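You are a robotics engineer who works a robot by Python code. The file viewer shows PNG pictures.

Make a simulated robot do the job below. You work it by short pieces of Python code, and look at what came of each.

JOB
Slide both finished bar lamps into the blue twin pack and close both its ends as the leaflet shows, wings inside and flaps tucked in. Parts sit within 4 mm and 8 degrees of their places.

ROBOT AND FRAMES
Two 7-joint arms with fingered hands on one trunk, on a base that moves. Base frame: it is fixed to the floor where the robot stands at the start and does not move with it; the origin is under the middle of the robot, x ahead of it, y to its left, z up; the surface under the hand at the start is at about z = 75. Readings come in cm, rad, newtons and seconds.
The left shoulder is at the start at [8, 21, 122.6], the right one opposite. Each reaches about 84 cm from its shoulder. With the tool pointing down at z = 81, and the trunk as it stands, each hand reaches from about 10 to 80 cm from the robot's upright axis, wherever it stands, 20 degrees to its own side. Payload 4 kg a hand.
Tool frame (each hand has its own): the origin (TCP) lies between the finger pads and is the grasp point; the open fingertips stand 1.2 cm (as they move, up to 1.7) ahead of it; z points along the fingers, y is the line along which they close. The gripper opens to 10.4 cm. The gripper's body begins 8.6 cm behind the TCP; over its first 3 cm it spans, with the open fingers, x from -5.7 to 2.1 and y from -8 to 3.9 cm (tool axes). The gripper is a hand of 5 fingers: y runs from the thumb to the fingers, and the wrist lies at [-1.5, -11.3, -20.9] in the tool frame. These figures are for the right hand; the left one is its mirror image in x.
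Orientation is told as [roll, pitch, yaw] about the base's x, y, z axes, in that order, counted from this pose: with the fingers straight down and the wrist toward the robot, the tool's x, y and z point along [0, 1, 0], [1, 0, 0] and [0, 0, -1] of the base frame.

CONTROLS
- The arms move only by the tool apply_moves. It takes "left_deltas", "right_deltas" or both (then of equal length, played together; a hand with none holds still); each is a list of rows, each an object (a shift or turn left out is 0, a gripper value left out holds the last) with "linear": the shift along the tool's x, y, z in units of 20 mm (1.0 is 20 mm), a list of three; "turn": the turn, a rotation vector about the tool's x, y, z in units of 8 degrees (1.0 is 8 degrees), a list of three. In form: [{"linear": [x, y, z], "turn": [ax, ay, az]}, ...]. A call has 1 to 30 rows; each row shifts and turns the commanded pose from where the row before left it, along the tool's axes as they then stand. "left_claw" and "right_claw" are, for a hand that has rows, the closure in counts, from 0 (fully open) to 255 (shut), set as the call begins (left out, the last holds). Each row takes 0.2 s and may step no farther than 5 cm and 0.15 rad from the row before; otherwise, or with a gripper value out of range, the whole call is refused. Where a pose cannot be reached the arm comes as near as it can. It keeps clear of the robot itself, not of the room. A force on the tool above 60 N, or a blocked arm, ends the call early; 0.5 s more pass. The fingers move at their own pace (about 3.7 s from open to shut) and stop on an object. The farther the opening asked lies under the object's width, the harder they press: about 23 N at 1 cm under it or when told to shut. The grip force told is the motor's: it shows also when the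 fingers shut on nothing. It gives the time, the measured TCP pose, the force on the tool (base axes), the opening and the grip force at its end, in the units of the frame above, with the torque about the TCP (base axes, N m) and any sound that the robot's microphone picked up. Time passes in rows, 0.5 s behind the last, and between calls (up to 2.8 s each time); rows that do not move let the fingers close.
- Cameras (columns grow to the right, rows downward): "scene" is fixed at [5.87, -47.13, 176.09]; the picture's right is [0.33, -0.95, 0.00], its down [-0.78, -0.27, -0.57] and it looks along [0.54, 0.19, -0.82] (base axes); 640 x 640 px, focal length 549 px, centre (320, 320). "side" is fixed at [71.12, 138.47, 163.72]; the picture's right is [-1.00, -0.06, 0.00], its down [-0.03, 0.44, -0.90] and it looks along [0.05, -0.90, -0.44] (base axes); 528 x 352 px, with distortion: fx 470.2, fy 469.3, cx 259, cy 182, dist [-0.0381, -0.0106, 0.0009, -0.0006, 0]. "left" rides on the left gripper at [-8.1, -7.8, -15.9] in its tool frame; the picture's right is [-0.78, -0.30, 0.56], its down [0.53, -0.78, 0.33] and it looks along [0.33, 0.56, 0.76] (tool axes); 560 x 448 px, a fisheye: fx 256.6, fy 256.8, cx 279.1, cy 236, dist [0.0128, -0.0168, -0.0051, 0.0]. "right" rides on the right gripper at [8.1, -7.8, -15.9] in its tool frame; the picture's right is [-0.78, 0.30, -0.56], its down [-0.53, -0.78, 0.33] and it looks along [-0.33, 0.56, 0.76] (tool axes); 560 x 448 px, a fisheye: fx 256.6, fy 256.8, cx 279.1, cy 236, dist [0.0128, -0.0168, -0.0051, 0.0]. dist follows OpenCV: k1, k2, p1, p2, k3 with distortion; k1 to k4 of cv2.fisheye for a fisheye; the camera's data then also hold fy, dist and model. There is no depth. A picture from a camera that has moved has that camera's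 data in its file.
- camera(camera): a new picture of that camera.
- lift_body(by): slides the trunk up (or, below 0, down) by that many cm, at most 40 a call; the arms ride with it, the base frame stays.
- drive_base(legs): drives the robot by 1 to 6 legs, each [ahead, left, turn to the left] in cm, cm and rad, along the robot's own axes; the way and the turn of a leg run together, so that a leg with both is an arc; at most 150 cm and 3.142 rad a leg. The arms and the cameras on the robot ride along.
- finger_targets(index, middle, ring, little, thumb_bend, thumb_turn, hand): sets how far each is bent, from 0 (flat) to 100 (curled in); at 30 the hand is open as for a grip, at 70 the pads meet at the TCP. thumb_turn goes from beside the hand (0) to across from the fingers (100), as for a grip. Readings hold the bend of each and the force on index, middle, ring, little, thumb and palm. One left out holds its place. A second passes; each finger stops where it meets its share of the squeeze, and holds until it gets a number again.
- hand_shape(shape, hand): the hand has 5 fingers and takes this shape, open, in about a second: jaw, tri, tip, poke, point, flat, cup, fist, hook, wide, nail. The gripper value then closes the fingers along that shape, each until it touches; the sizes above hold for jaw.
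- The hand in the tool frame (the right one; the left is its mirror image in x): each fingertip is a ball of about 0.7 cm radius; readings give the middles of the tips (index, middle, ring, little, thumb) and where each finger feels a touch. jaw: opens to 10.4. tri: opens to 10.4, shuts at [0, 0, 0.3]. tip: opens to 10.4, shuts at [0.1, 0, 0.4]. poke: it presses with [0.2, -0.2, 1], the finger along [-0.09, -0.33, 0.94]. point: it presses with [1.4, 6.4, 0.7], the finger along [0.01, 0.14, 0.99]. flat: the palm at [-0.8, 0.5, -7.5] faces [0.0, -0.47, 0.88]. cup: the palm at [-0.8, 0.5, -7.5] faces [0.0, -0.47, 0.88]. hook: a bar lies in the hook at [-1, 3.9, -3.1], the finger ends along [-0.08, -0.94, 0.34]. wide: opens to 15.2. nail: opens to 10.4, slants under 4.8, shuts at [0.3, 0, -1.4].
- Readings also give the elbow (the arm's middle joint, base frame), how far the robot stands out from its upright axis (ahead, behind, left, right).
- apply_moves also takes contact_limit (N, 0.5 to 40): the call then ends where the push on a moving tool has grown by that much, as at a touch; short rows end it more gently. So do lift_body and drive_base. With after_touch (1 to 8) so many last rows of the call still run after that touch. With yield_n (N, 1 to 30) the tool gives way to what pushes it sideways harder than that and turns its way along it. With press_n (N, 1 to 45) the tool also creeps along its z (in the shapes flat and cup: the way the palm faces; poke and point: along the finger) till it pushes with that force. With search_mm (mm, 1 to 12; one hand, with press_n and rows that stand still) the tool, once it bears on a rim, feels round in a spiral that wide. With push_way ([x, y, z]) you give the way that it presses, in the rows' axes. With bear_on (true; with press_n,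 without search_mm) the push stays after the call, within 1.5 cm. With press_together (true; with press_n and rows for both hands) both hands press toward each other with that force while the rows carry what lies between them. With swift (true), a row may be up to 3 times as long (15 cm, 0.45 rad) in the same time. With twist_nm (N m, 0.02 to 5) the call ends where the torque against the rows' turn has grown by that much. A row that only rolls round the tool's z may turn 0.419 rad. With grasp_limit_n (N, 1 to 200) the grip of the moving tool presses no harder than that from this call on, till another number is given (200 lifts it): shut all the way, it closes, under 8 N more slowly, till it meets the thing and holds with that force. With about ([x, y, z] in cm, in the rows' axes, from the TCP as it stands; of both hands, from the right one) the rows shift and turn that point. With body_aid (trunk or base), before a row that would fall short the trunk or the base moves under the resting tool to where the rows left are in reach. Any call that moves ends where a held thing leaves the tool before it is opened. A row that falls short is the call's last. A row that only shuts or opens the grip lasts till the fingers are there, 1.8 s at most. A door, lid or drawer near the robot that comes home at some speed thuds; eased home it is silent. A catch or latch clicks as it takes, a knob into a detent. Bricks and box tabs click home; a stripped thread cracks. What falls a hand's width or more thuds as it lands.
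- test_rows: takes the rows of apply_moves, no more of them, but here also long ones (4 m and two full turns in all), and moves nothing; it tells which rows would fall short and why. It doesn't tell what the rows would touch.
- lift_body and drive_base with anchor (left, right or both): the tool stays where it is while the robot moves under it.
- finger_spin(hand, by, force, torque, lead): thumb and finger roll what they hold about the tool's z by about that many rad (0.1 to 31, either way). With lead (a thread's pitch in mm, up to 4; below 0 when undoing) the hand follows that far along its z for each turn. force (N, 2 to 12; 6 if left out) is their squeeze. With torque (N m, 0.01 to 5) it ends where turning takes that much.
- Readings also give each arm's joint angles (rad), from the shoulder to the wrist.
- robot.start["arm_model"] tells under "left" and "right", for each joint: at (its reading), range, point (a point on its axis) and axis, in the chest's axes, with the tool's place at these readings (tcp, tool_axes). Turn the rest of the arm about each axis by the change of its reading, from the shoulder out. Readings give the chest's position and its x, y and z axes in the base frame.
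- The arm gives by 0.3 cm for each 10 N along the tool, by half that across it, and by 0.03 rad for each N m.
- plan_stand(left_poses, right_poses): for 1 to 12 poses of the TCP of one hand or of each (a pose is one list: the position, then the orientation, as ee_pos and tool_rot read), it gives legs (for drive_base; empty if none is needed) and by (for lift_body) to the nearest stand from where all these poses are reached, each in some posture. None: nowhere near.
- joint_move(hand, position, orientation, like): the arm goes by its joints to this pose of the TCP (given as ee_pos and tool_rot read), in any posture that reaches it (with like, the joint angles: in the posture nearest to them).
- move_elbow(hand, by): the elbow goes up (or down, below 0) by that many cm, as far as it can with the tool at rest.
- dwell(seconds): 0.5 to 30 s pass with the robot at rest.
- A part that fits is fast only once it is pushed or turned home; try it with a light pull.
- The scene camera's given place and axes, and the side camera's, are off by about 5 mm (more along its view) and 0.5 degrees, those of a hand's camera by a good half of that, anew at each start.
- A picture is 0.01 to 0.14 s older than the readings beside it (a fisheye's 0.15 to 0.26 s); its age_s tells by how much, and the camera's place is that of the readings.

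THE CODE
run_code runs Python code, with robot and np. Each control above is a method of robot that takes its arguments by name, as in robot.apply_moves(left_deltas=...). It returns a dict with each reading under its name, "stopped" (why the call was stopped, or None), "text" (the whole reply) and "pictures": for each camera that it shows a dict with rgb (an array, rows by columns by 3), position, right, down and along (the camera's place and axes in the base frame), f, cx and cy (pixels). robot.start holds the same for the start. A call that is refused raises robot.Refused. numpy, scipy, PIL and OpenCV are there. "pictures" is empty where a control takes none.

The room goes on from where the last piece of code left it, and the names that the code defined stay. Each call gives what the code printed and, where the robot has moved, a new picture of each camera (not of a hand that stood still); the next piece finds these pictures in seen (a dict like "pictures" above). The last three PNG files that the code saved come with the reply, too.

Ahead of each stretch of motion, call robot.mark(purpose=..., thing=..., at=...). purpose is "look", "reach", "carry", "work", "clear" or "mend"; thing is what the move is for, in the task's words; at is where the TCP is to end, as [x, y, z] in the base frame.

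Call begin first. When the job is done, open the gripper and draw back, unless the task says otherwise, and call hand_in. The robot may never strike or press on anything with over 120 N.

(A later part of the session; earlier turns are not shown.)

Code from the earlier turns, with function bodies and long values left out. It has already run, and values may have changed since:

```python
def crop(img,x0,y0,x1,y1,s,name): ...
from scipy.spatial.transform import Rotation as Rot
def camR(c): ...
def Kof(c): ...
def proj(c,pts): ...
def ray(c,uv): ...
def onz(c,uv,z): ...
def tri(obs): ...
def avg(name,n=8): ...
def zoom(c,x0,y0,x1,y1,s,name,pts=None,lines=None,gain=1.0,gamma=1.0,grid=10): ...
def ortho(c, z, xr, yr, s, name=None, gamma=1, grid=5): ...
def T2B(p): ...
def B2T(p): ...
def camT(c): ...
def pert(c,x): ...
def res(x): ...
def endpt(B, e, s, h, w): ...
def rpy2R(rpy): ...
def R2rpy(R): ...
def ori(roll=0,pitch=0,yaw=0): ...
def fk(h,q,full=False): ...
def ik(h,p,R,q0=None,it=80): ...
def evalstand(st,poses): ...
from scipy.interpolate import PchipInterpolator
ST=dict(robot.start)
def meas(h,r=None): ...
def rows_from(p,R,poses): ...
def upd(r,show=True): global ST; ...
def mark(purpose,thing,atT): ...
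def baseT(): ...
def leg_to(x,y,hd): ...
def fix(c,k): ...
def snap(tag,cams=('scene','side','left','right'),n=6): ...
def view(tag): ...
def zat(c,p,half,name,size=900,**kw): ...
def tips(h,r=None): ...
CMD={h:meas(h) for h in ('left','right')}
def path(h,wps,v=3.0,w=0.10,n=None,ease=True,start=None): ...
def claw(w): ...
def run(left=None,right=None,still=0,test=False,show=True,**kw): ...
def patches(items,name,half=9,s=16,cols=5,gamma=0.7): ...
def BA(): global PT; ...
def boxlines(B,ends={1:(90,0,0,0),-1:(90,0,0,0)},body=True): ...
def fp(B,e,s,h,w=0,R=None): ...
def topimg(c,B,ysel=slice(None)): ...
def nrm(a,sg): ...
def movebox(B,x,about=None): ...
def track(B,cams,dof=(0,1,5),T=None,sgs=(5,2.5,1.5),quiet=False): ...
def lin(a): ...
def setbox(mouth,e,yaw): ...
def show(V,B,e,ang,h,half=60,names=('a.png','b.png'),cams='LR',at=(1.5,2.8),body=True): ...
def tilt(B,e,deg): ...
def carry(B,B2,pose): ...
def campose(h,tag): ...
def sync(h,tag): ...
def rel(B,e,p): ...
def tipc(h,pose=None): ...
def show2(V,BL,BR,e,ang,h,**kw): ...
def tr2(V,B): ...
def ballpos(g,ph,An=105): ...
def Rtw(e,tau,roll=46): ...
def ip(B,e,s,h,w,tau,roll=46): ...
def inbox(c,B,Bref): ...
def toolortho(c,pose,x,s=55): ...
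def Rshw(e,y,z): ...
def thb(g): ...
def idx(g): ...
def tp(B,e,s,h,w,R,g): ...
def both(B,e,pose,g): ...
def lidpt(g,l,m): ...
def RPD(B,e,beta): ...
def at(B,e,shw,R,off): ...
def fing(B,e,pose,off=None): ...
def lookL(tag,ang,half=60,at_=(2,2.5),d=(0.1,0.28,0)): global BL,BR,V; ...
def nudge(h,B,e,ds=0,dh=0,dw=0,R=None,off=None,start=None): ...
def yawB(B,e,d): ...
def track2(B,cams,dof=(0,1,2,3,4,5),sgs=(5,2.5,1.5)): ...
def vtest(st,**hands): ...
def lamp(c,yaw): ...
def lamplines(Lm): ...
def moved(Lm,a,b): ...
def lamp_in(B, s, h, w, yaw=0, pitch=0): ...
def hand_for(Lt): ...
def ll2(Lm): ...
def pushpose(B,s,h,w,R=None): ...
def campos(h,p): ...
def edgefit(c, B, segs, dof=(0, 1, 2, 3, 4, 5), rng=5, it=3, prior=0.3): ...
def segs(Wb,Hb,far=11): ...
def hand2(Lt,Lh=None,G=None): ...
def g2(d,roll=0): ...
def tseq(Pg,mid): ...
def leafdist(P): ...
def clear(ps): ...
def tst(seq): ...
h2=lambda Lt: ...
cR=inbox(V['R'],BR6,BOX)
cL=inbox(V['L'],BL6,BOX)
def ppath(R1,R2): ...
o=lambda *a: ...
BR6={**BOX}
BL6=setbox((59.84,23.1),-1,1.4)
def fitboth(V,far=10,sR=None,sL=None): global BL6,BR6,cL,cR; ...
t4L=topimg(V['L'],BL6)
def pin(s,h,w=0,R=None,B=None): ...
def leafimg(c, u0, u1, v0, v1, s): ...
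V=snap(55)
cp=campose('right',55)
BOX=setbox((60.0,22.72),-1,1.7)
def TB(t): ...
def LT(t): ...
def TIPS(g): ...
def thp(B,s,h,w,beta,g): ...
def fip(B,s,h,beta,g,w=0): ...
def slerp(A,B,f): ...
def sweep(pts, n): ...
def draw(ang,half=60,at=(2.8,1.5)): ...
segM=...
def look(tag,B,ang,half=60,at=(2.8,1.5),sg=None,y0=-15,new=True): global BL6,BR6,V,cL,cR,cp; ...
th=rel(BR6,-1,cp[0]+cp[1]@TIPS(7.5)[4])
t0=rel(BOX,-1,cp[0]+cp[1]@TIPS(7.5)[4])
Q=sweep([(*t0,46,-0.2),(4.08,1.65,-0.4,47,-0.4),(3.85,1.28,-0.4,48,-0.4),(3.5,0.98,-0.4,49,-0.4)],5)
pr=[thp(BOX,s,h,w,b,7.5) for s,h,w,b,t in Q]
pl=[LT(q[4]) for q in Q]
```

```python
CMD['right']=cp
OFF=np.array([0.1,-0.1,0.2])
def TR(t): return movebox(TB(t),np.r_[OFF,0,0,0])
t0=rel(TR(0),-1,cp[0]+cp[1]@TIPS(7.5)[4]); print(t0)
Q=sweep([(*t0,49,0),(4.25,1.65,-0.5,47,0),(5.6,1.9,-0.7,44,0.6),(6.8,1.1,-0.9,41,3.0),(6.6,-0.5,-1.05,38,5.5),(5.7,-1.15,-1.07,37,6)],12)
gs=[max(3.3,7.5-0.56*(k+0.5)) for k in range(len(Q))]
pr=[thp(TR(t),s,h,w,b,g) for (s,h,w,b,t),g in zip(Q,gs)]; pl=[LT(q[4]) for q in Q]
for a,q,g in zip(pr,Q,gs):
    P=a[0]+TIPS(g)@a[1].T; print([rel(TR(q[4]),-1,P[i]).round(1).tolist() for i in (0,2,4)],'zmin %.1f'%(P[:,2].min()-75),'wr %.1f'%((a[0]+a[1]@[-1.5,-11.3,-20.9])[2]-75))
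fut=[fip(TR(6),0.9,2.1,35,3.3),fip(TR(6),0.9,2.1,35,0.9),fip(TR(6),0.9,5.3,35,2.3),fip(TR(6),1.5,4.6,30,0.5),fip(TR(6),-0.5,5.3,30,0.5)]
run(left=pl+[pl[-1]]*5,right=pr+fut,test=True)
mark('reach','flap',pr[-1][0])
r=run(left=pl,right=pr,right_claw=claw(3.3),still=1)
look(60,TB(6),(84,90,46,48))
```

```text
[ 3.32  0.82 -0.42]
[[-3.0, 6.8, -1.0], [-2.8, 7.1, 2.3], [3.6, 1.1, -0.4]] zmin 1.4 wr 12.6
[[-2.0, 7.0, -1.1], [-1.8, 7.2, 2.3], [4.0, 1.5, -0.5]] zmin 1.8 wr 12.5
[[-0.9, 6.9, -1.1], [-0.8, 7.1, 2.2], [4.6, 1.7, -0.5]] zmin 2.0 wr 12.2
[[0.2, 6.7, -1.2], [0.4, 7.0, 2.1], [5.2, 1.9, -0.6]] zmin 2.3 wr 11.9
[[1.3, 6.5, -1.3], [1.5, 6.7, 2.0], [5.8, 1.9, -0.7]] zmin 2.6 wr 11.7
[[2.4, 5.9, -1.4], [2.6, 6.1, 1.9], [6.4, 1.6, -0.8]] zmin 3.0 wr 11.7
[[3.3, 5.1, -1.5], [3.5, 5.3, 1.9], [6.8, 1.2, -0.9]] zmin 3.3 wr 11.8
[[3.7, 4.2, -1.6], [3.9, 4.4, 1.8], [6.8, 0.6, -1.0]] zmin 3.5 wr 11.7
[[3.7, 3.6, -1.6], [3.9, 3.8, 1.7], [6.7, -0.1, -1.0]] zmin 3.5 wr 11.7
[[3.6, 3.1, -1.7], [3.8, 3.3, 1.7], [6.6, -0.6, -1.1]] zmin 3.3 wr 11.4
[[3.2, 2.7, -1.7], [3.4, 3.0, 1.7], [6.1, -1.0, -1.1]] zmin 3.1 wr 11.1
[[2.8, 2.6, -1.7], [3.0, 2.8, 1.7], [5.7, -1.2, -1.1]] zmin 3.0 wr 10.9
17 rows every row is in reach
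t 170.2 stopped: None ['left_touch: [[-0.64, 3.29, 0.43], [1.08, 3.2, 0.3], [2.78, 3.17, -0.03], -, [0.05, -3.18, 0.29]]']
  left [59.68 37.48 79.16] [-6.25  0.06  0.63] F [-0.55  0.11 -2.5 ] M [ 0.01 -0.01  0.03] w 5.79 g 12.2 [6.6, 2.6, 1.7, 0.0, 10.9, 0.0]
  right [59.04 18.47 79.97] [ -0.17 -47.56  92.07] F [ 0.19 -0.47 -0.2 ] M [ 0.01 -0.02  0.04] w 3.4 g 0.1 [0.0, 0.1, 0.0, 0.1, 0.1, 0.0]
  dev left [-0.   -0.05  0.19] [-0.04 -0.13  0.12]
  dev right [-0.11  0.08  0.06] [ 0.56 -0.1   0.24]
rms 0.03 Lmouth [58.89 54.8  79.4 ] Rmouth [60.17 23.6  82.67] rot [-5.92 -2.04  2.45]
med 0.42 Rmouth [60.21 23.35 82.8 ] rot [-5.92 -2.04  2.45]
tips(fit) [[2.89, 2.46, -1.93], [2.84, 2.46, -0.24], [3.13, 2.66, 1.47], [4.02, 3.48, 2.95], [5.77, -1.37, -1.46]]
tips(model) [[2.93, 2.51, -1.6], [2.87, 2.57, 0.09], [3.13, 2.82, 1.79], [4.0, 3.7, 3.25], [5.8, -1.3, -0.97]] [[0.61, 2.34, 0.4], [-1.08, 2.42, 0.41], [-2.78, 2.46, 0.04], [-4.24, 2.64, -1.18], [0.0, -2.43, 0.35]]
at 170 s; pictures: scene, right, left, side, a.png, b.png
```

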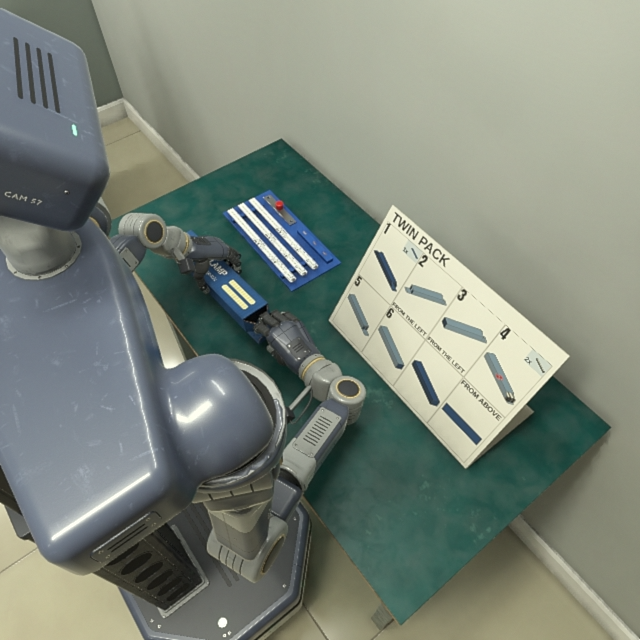

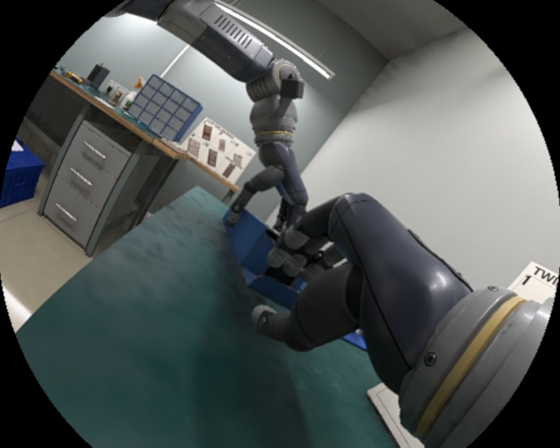

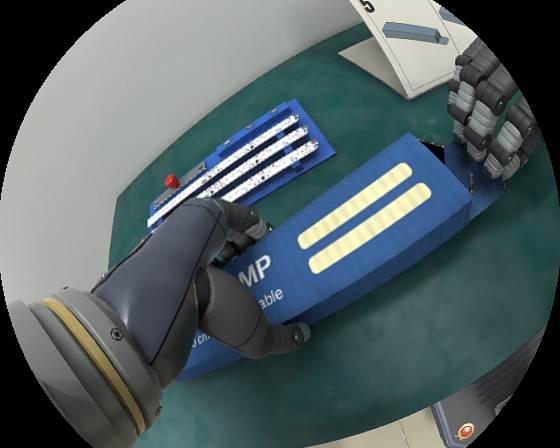

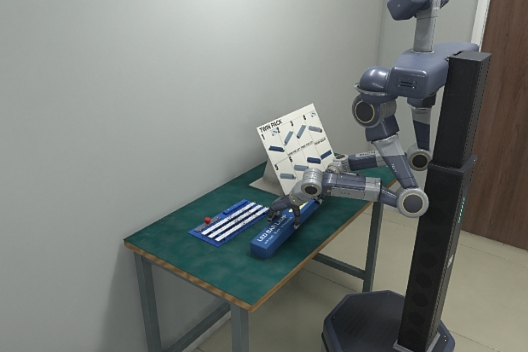

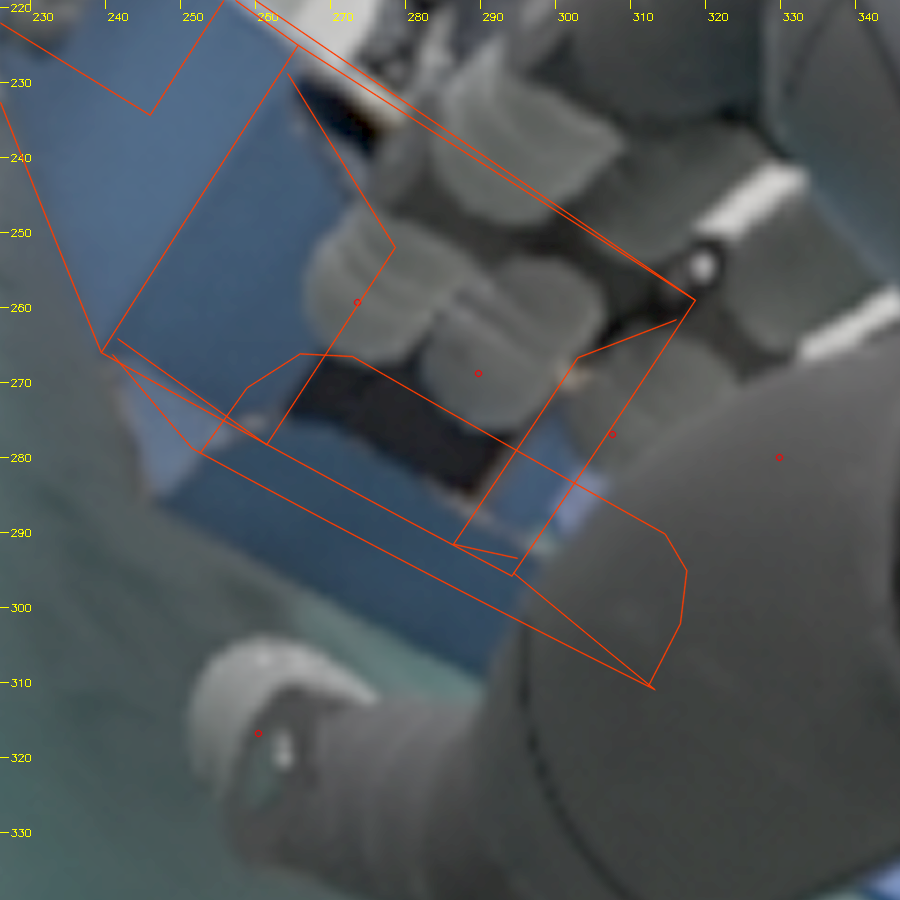

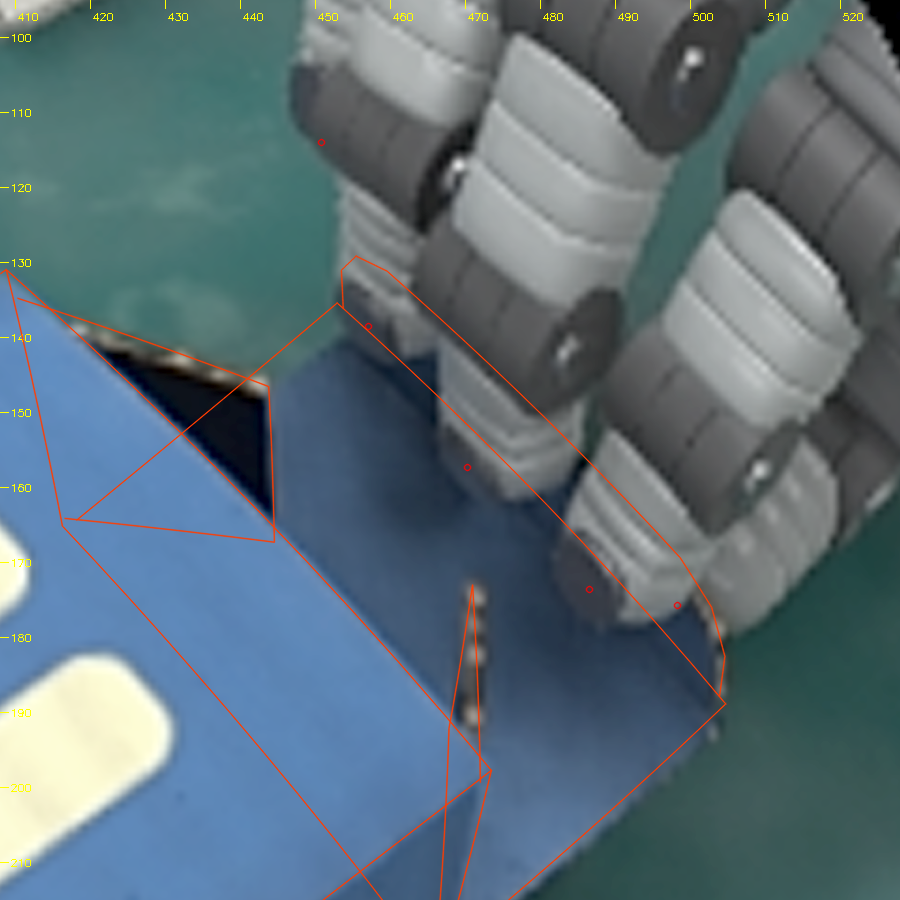

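```python
def goto(s,h,beta,g,w=0):
    # finger-row target in the fitted pack frame, keeping the tool's attitude tied to the model
    R=RPD({**TB(6),'R':TB(6)['R']@Rot.from_euler('y',-np.radians(1.0)).as_matrix()},-1,beta)
    return (endpt(BR6,-1,s,h,w)-R@(TIPS(g)[0]+TIPS(g)[2])/2,R)
CMD['right']=cp
pr=path('right',[goto(2.2,2.3,35.5,3.4),goto(1.0,2.15,34,3.4)],n=5)
mark('work','wings',pr[-1][0])
r=run(right=pr,still=1)
segN=[((-0.5,4.4,-3.21),(-10,4.4,-3.21)),((-0.5,0,-3.21),(-10,0,-3.21)),((0,0.5,-3.21),(0,4.0,-3.21))]
look(61,TB(6),(93,92,85,85),at=(2,1.8),sg=segN)
```

```text
t 171.5 stopped: None ['left_touch: [[-0.62, 3.28, 0.42], [1.06, 3.25, 0.37], [2.78, 3.14, 0.03], -, [-0.02, -3.14, 0.24]]', 'right_touch: [[0.1, 2.43, 1.18], -, -, -, -]']
  left [59.69 37.49 79.15] [-6.19  0.    0.86] F [ 0.34  0.58 -2.7 ] M [ 0.03 -0.01  0.09] w 5.86 g 12.6 [6.4, 2.8, 1.5, 0.0, 10.3, 0.0]
  right [59.14 20.39 79.25] [ -1.55 -49.39  92.64] F [0.25 0.53 0.4 ] M [0.04 0.01 0.  ] w 3.4 g 0.0 [0.4, 0.0, 0.3, 0.0, 0.0, 0.0]
  dev right [-0.2   0.    0.31] [-0.6  -0.03 -0.35]
rms 0.02 Lmouth [58.74 54.81 79.38] Rmouth [60.29 23.63 82.7 ] rot [-6.02 -1.91  2.94]
med 0.18 Rmouth [60.43 23.38 82.91] rot [-6.02 -1.91  2.94]
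tips(fit) [[0.71, 2.0, -1.92], [0.69, 2.03, -0.23], [1.01, 2.25, 1.47], [1.95, 3.07, 2.92], [3.47, -1.91, -1.44]]
tips(model) [[0.76, 2.17, -1.38], [0.71, 2.26, 0.31], [1.0, 2.53, 2.01], [1.9, 3.39, 3.45], [3.51, -1.72, -0.71]] [[0.61, 2.34, 0.4], [-1.08, 2.42, 0.41], [-2.78, 2.46, 0.04], [-4.24, 2.64, -1.18], [0.0, -2.43, 0.35]]
at 172 s; pictures: scene, right, side, a.png, b.png
```

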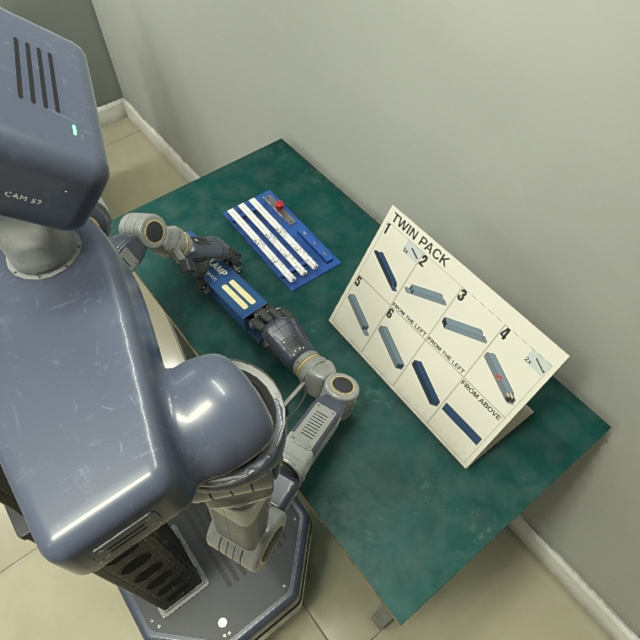

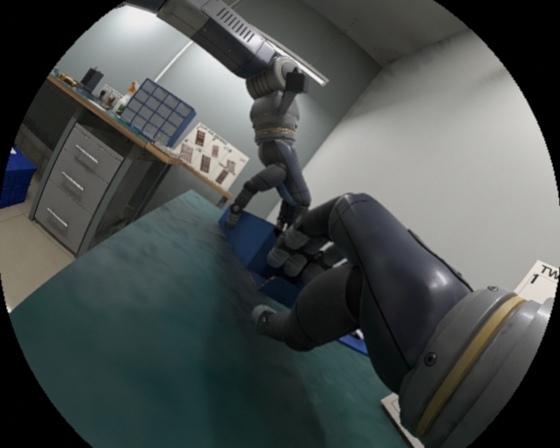

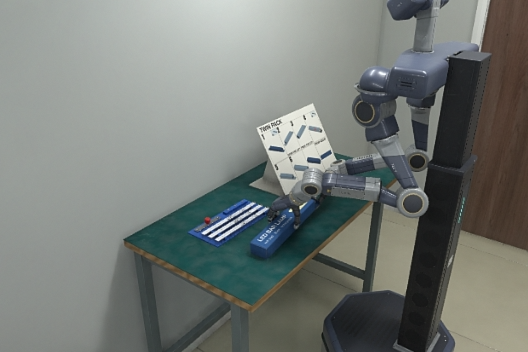

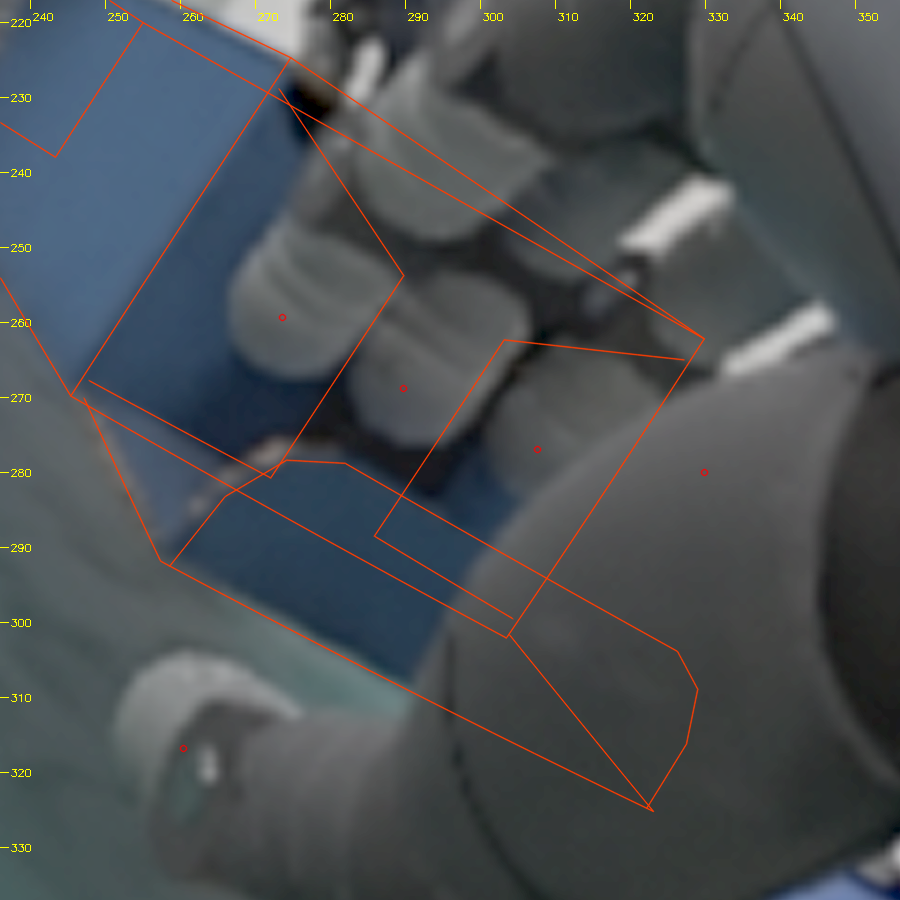

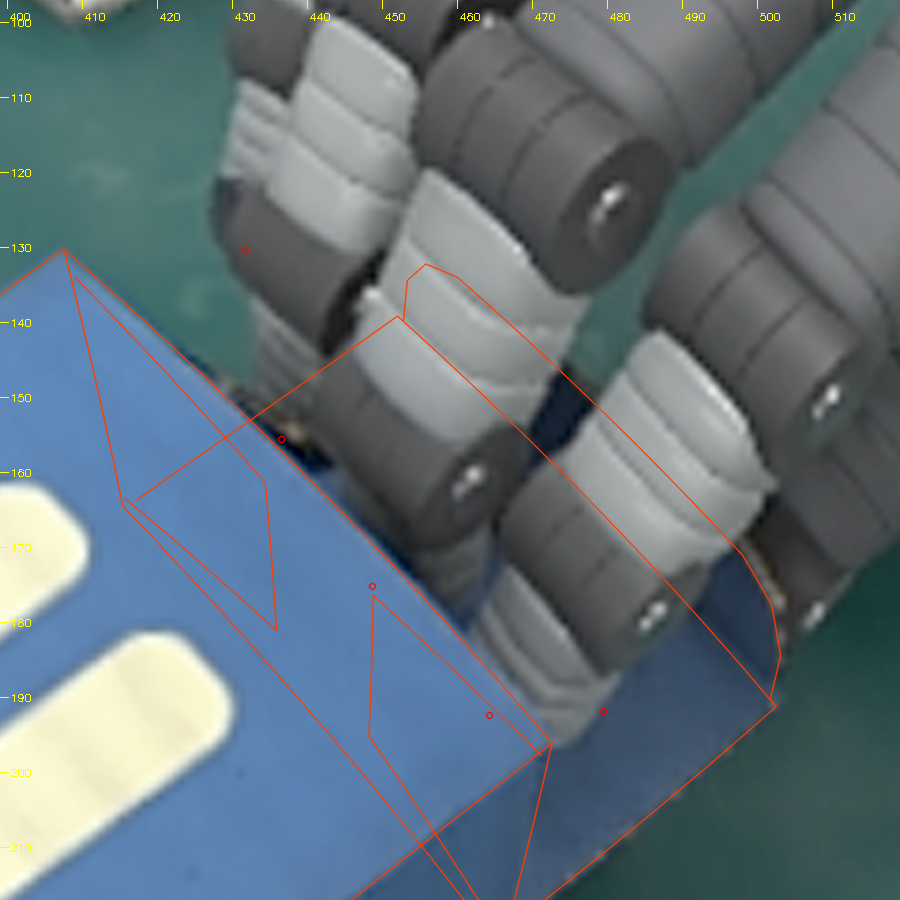

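```python
def goto(s,h,beta,g,w=0,yaw=0):
    B6=TB(6); R=RPD({**B6,'R':B6['R']@Rot.from_euler('zy',np.radians([yaw+1,-1.0])).as_matrix()},-1,beta)
    return (endpt(BR6,-1,s,h,w)-R@(TIPS(g)[0]+TIPS(g)[2])/2,R)
CMD['right']=cp
rows=[(0.84,2.12,33.3,2.95,-0.15,1.2),(0.8,2.15,32.5,2.4,-0.08,2.6),(0.78,2.18,31.7,1.85,-0.03,3.8),(0.78,2.2,31,1.3,0,4.5),(0.78,2.25,30.5,0.9,0,4.5),(0.78,2.5,30.5,0.9,0,4.5)]
pr=[goto(*q) for q in rows]
mark('work','flap',goto(-0.5,5.3,30,0.6)[0])
r=run(right=pr,right_claw=claw(0.9),still=1)
look(62,TB(6),(62,92,85,85),at=(2,2.2),sg=segN,half=50)
```

```text
t 173.5 stopped: None ['left_touch: [[-0.62, 3.18, 0.31], [1.09, 3.22, 0.4], [2.81, 3.2, 0.04], -, [-0.01, -3.17, 0.36]]', 'right_touch: [-, -, -, -, [0.06, -0.18, 0.05]]']
  left [59.77 37.66 79.4 ] [-6.07  0.11  0.91] F [-0.15  2.41  2.  ] M [-0.02  0.13  0.06] w 5.92 g 12.1 [6.2, 3.2, 1.7, 0.0, 11.1, 0.0]
  right [59.48 21.22 80.29] [ -0.69 -53.57  97.8 ] F [-0.85 -3.8  -3.  ] M [-0.01  0.    0.  ] w 0.96 g 5.8 [0.3, 0.0, 0.1, 0.0, 4.6, 0.0]
  dev right [-0.1  -0.21 -0.  ] [ 0.14  0.03 -0.03]
rms 0.02 Lmouth [58.98 54.88 79.17] Rmouth [60.16 23.77 83.27] rot [-7.46 -1.78  2.27]
med 0.21 Rmouth [60.32 23.52 83.59] rot [-7.46 -1.78  2.27]
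tips(fit) [[1.4, 1.32, -1.54], [1.03, 1.53, 0.11], [1.11, 1.5, 1.88], [2.03, 2.22, 3.48], [2.11, -0.04, -1.01]]
tips(model) [[1.43, 2.23, -1.09], [1.03, 2.48, 0.54], [1.1, 2.51, 2.32], [1.99, 3.3, 3.9], [2.16, 0.9, -0.51]] [[0.59, 0.71, 0.23], [-1.08, 1.02, 0.32], [-2.84, 0.9, 0.12], [-4.34, 1.03, -1.16], [0.11, -0.84, 0.23]]
at 173 s; pictures: scene, right, side, a.png, b.png
```

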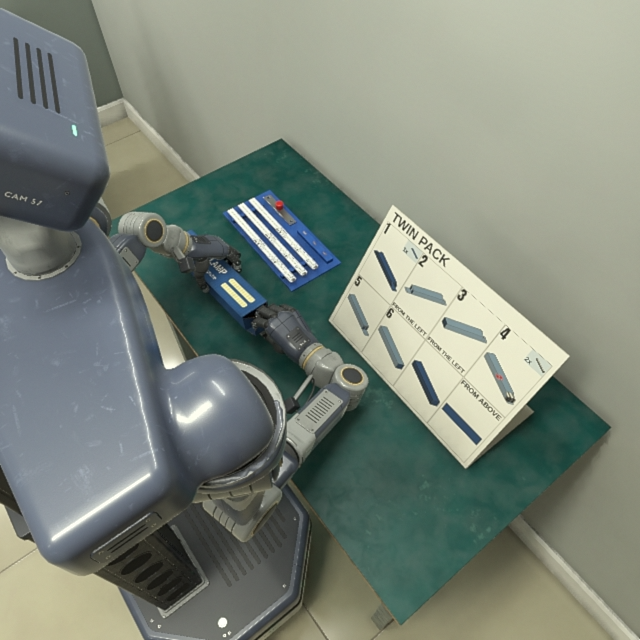

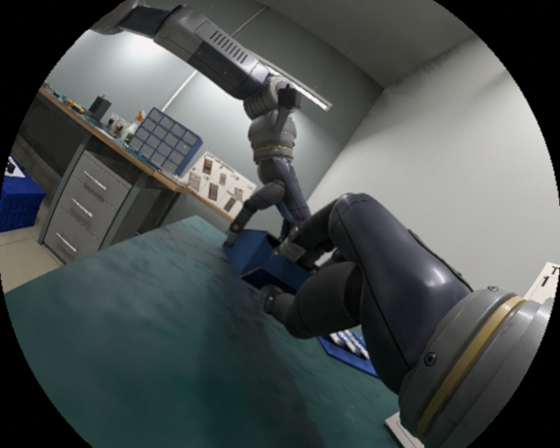

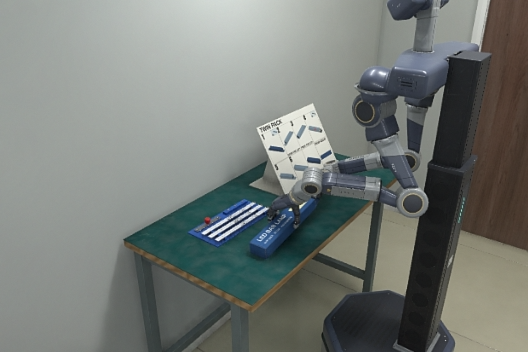

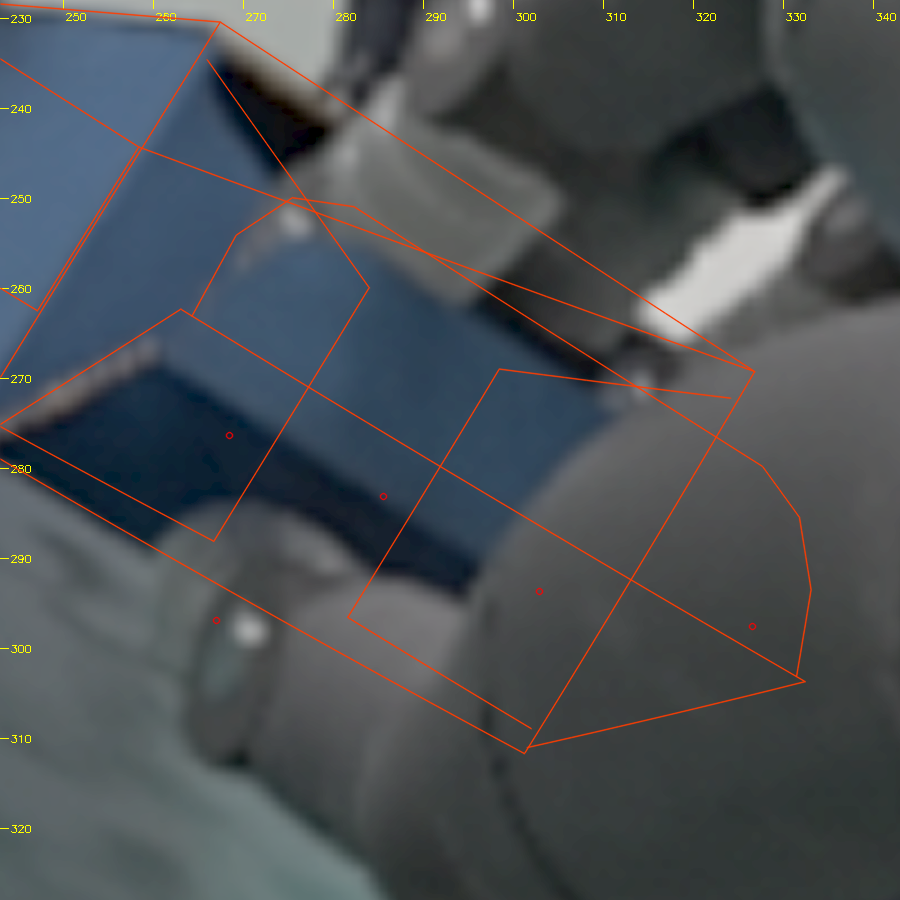

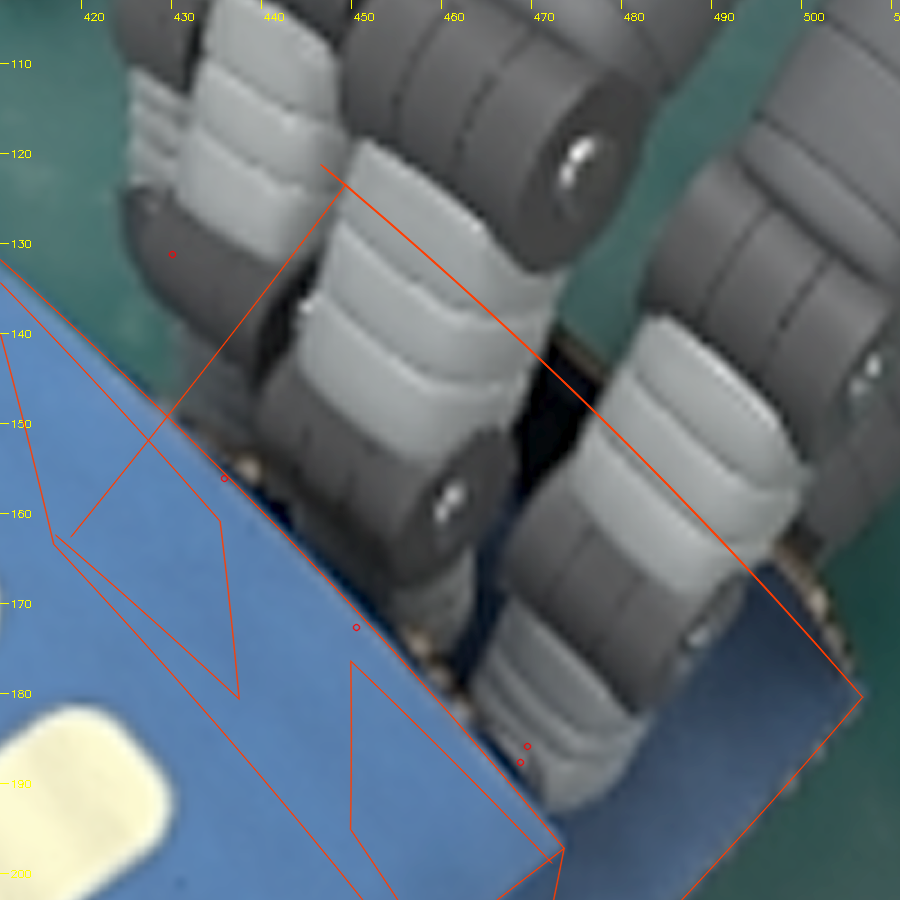

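```python
def onw(c,uv,w):
    o,d=ray(c,uv); a=rel(BOX,-1,o); b=rel(BOX,-1,o+d)-a; return a+b*(w-a[2])/b[2]
for nm,uv,w in (('midDIP',(461,158),-0.75),('midPIP',(474.5,121.5),-0.85),('idxDIP',(489,174),-2.4),('idxPIP',(507,145),-2.6)): print(nm,onw(cL,uv,w))
CMD['right']=cp
def nud(ds=0,dh=0,dw=0,db=0,dy=0,off=(-1.1,0.9,0.25),start=None):
    p,R=start or CMD['right']; B=BR6; off=np.array(off,float)
    R2=Rot.from_rotvec(B['R'][:,2]*np.radians(dy)).as_matrix()@Rot.from_rotvec(-B['R'][:,0]*np.radians(db)).as_matrix()@R
    return (p+R@off+B['R']@np.array([dw,-ds,dh])-R2@off,R2)
def betaof(R): z=BR6['R'].T@R[:,2]; return np.degrees(np.arctan2(-z[2],z[1]))
print(betaof(cp[1]),betaof(nud(db=-2)[1]))
pr=path('right',[nud(-0.1,-0.55,dy=-1),nud(-0.48,-0.72,-0.1,dy=-2.5)],n=4)
r=run(right=pr,still=1)
look(63,TB(6.5),(62,92,85,85),at=(2,2.2),sg=segN,half=50)
```

```text
midDIP [ 1.23  4.22 -0.75]
midPIP [ 2.31  6.93 -0.85]
idxDIP [ 2.35  3.4  -2.4 ]
idxPIP [ 3.5   5.73 -2.6 ]
29.008352286382596 27.008352286382593
t 174.2 stopped: stopped in row 3 (right hand): the held thing left the tool; the commanded pose is now the measured one ['left_touch: [[-0.6, 3.18, 0.39], [1.1, 3.19, 0.34], [2.75, 3.16, 0.1], -, [-0.05, -3.2, 0.26]]', 'right_touch: [[0.08, 1.33, 1.21], -, [-2.4, 1.8, 0.42], -, [-0.06, -0.66, 0.19]]']
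  left [59.68 37.49 79.11] [-6.13  0.29  0.91] F [-0.3   0.64 -2.9 ] M [0.02 0.04 0.04] w 5.92 g 12.0 [6.1, 3.1, 1.7, 0.0, 10.8, 0.0]
  right [59.26 21.31 79.87] [ -1.2  -53.86  97.34] F [-0.2  -0.61 -0.7 ] M [ 0.02  0.01 -0.01] w 0.8 g 0.1 [0.2, 0.0, 0.3, 0.1, 0.5, 0.1]
  dev right [-0.22 -0.26  0.41] [0.32 0.08 1.56]
rms 0.02 Lmouth [58.94 54.73 79.34] Rmouth [60.1  23.52 82.58] rot [-5.88 -2.03  2.23]
med 0.26 Rmouth [60.28 23.27 82.91] rot [-5.88 -2.03  2.23]
tips(fit) [[0.74, 1.84, -1.43], [0.63, 1.78, 0.29], [0.87, 1.93, 1.87], [1.67, 2.73, 3.6], [2.01, -0.16, -0.82]]
tips(model) [[0.88, 1.74, -1.03], [0.75, 1.73, 0.68], [0.99, 1.93, 2.26], [1.78, 2.78, 3.96], [2.12, -0.26, -0.35]] [[0.56, 1.12, 0.41], [-1.16, 1.08, 0.42], [-2.72, 1.05, 0.03], [-4.37, 1.3, -1.18], [0.02, -1.27, 0.28]]
at 174 s; pictures: scene, right, side, a.png, b.png
```

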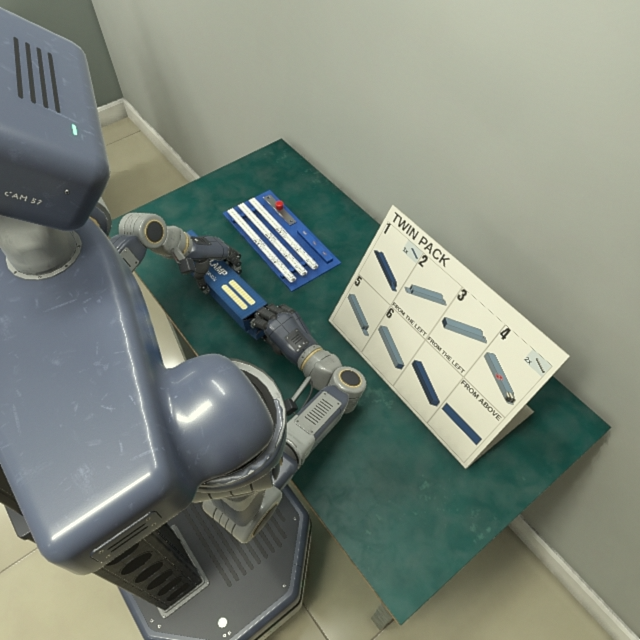

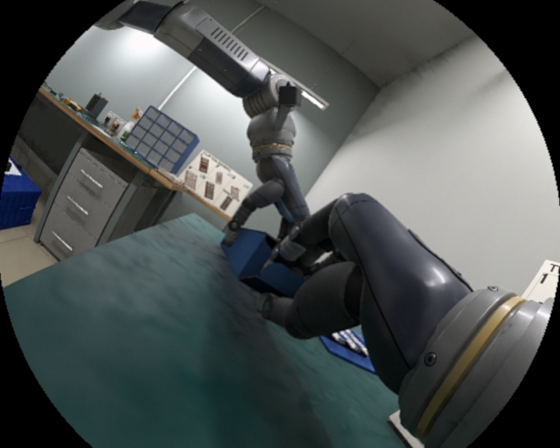

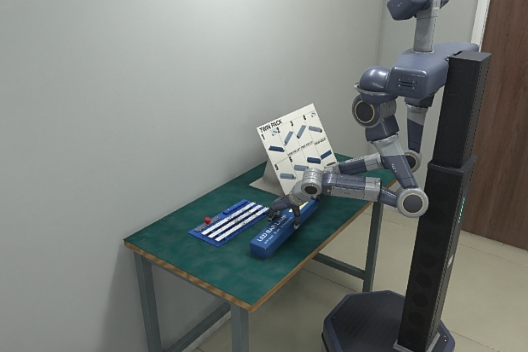

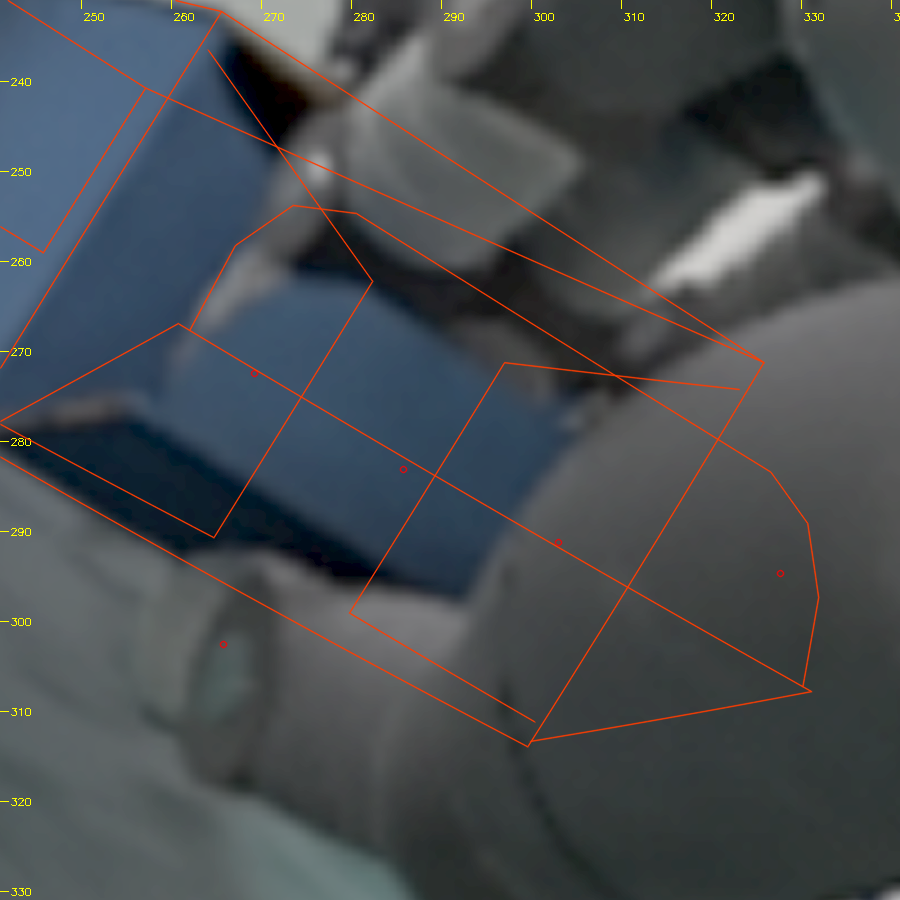

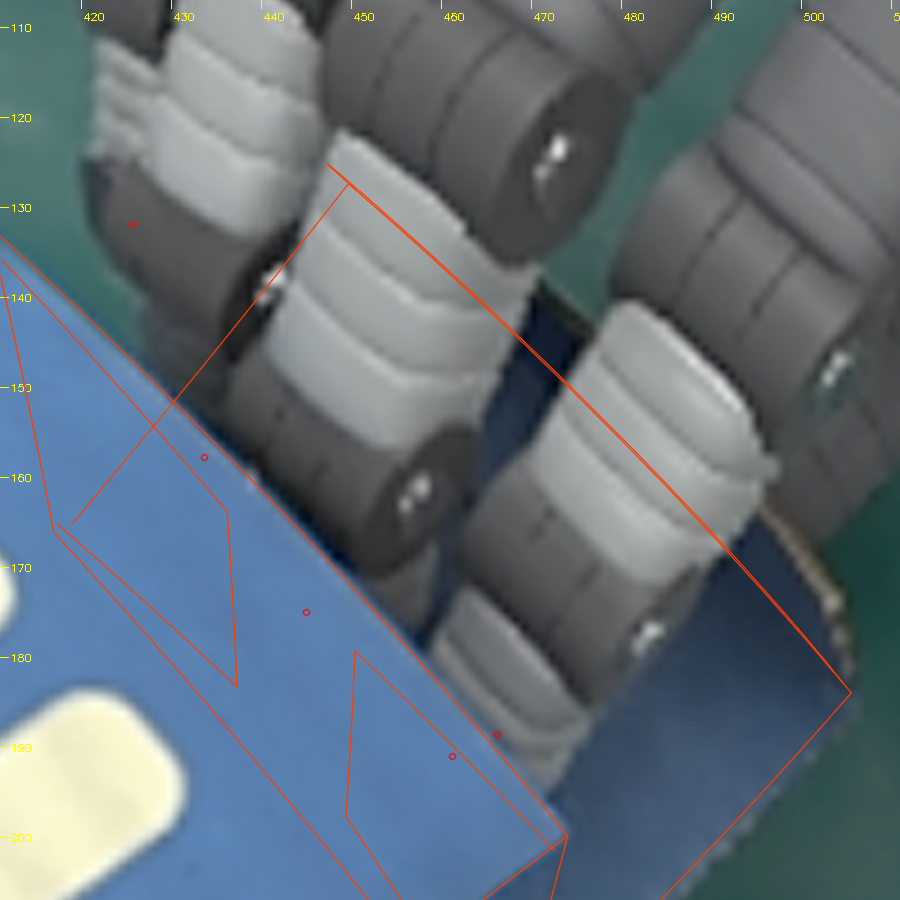

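```python
CMD['right']=cp
A=nud(-0.3,0.0,-0.15,db=-1.5); B_=nud(-0.32,0.65,-0.15,db=-3)
pr=path('right',[A],n=2)+[A]+path('right',[B_],start=A,n=4)
print([(a[0]+a[1]@[-1.5,-11.3,-20.9])[2].round(1) for a in pr])
r=run(right=pr,still=1)
look(64,TB(6.3),(55,92,88,88),at=(2,2.2),sg=segN,half=50)
```

```text
[np.float64(82.6), np.float64(82.3), np.float64(82.3), np.float64(82.3), np.float64(82.3), np.float64(82.3), np.float64(82.3)]
t 176.3 stopped: None ['left_touch: [[-0.58, 3.24, 0.42], [1.1, 3.18, 0.38], [2.83, 3.14, 0.0], -, [-0.04, -3.15, 0.38]]', 'right_touch: [[0.1, 1.29, 1.2], -, [-2.48, 1.23, 0.66], -, [-0.1, -0.64, 0.47]]']
  left [59.81 37.68 79.05] [-6.02  0.11  0.74] F [-0.72  1.09 -0.9 ] M [ 0.01  0.03 -0.02] w 5.91 g 12.0 [5.9, 2.7, 1.8, 0.0, 10.9, 0.0]
  right [59.21 21.7  80.32] [ -1.49 -56.55  97.46] F [ 0.25 -0.56 -0.9 ] M [ 0.01  0.01 -0.02] w 0.69 g 0.0 [0.4, 0.0, 0.4, 0.1, 1.2, 0.1]
  dev right [-0.25 -0.    0.01] [-0.25  0.03 -0.11]
rms 0.02 Lmouth [59.16 54.85 79.26] Rmouth [59.97 23.67 82.92] rot [-6.67 -1.81  1.6 ]
med 0.20 Rmouth [60.19 23.42 83.1 ] rot [-6.67 -1.81  1.6 ]
tips(fit) [[0.45, 2.2, -1.57], [0.43, 2.09, 0.16], [0.65, 2.32, 1.83], [1.56, 3.04, 3.39], [1.7, 0.06, -0.93]]
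tips(model) [[0.47, 2.41, -1.29], [0.45, 2.36, 0.45], [0.68, 2.64, 2.1], [1.58, 3.42, 3.64], [1.73, 0.3, -0.6]] [[0.57, 1.22, 0.48], [-1.16, 1.08, 0.42], [-2.8, 1.14, 0.0], [-4.28, 1.34, -1.25], [0.02, -1.27, 0.28]]
at 177 s; pictures: scene, right, side, a.png, b.png
```

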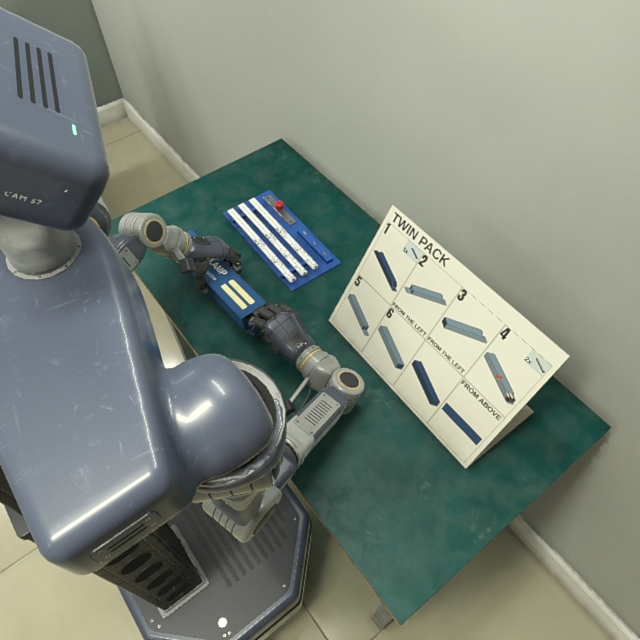

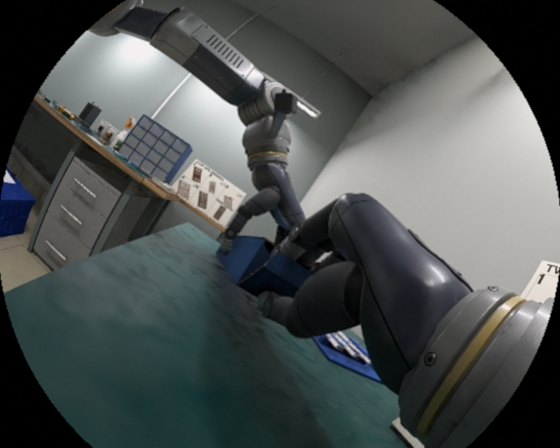

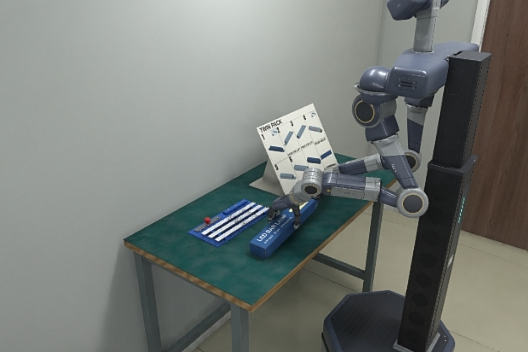

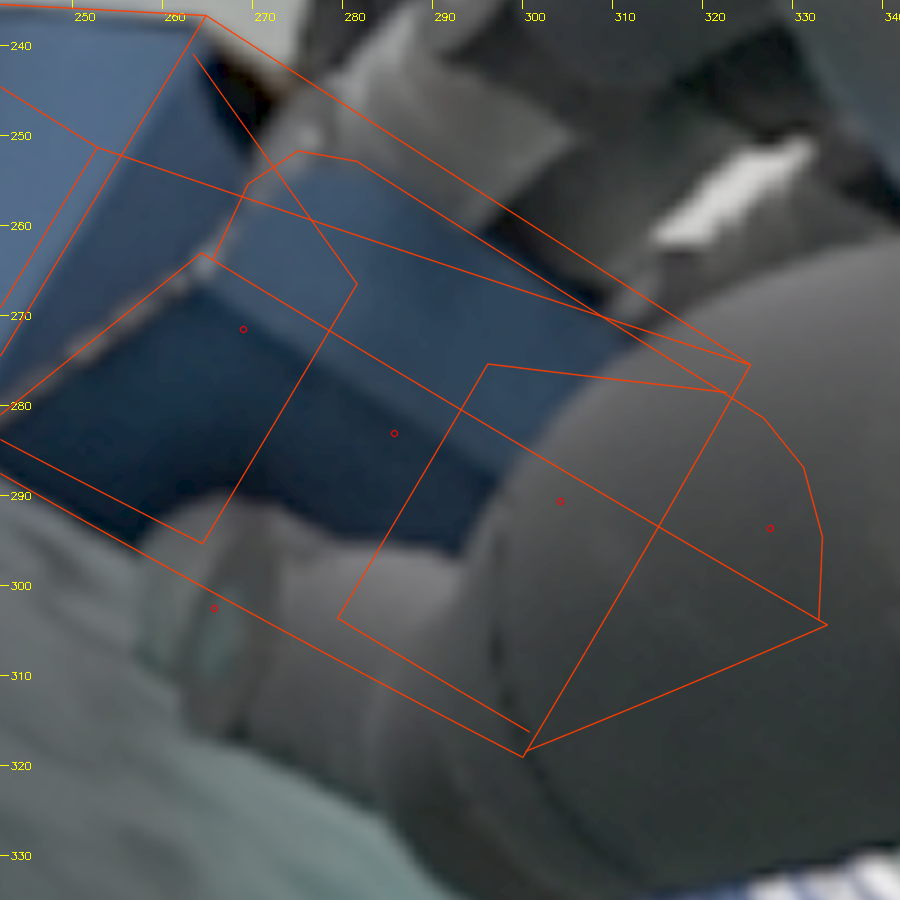

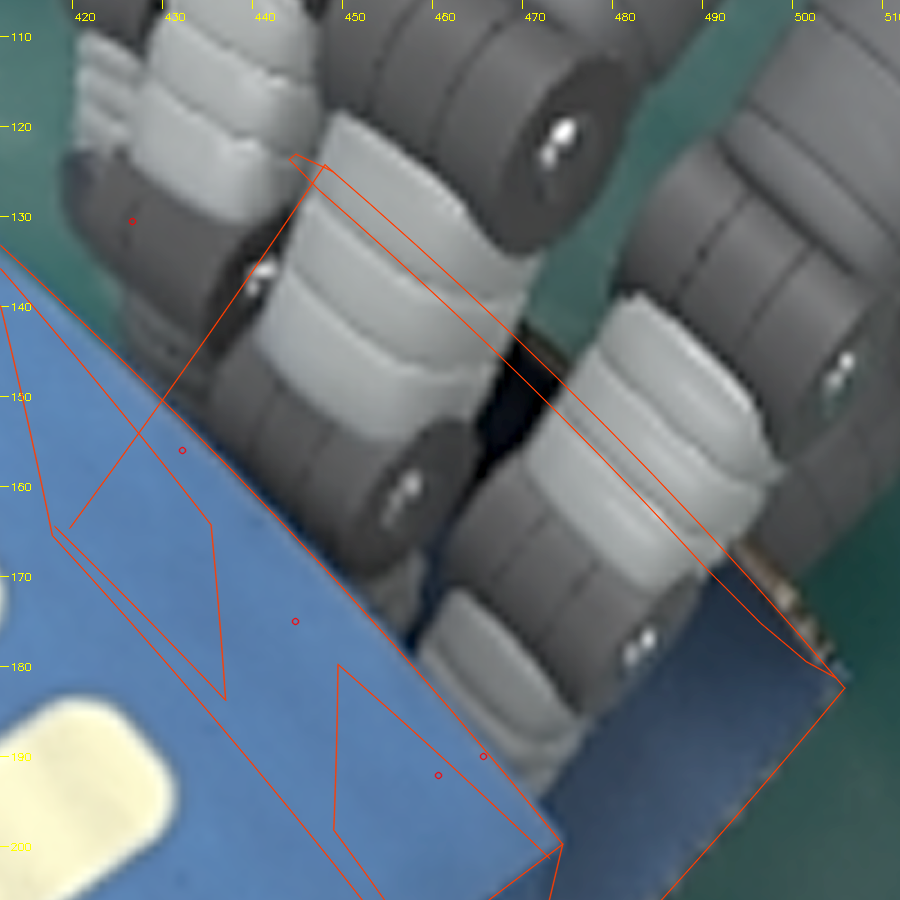

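```python
CMD['right']=cp
pr=path('right',[nud(0.15,0.85,0.0,db=1.5)],n=4)
r=run(right=pr,still=1)
look(65,TB(6.5),(44,88,85,85),at=(2,2.8),sg=segN,half=50)
```

```text
t 177.6 stopped: None ['left_touch: [[-0.58, 3.25, 0.39], [1.15, 3.2, 0.41], [2.77, 3.2, 0.05], -, [-0.04, -3.12, 0.33]]', 'right_touch: [[0.14, 1.37, 1.19], -, -, -, [0.02, -0.77, 0.47]]']
  left [59.82 37.68 79.08] [-6.02  0.11  0.74] F [-0.33  1.22  0.4 ] M [-0.02  0.02 -0.03] w 5.87 g 11.9 [6.6, 2.7, 1.6, 0.0, 11.4, 0.0]
  right [59.11 21.74 81.36] [ -1.55 -55.52  97.51] F [ 0.77 -1.89 -1.2 ] M [-0.03 -0.01  0.  ] w 0.94 g 0.0 [0.9, 0.0, 0.0, 0.0, 2.0, 0.0]
  dev right [-0.26  0.14  0.31] [ 0.44 -0.18  0.16]
rms 0.02 Lmouth [59.13 54.84 79.29] Rmouth [60.04 23.67 82.98] rot [-6.71 -1.89  1.77]
med 0.21 Rmouth [60.2  23.42 83.19] rot [-6.71 -1.89  1.77]
tips(fit) [[0.53, 3.08, -1.76], [0.48, 2.95, 0.14], [0.7, 3.18, 1.8], [1.59, 3.93, 3.36], [1.84, 0.79, -0.95]]
tips(model) [[0.56, 3.27, -1.49], [0.52, 3.2, 0.41], [0.73, 3.49, 2.06], [1.63, 4.29, 3.6], [1.88, 1.01, -0.62]] [[0.74, 1.23, 0.45], [-1.16, 1.08, 0.42], [-2.8, 1.14, 0.0], [-4.28, 1.34, -1.25], [0.02, -1.43, 0.3]]
at 178 s; pictures: scene, right, side, a.png, b.png
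```

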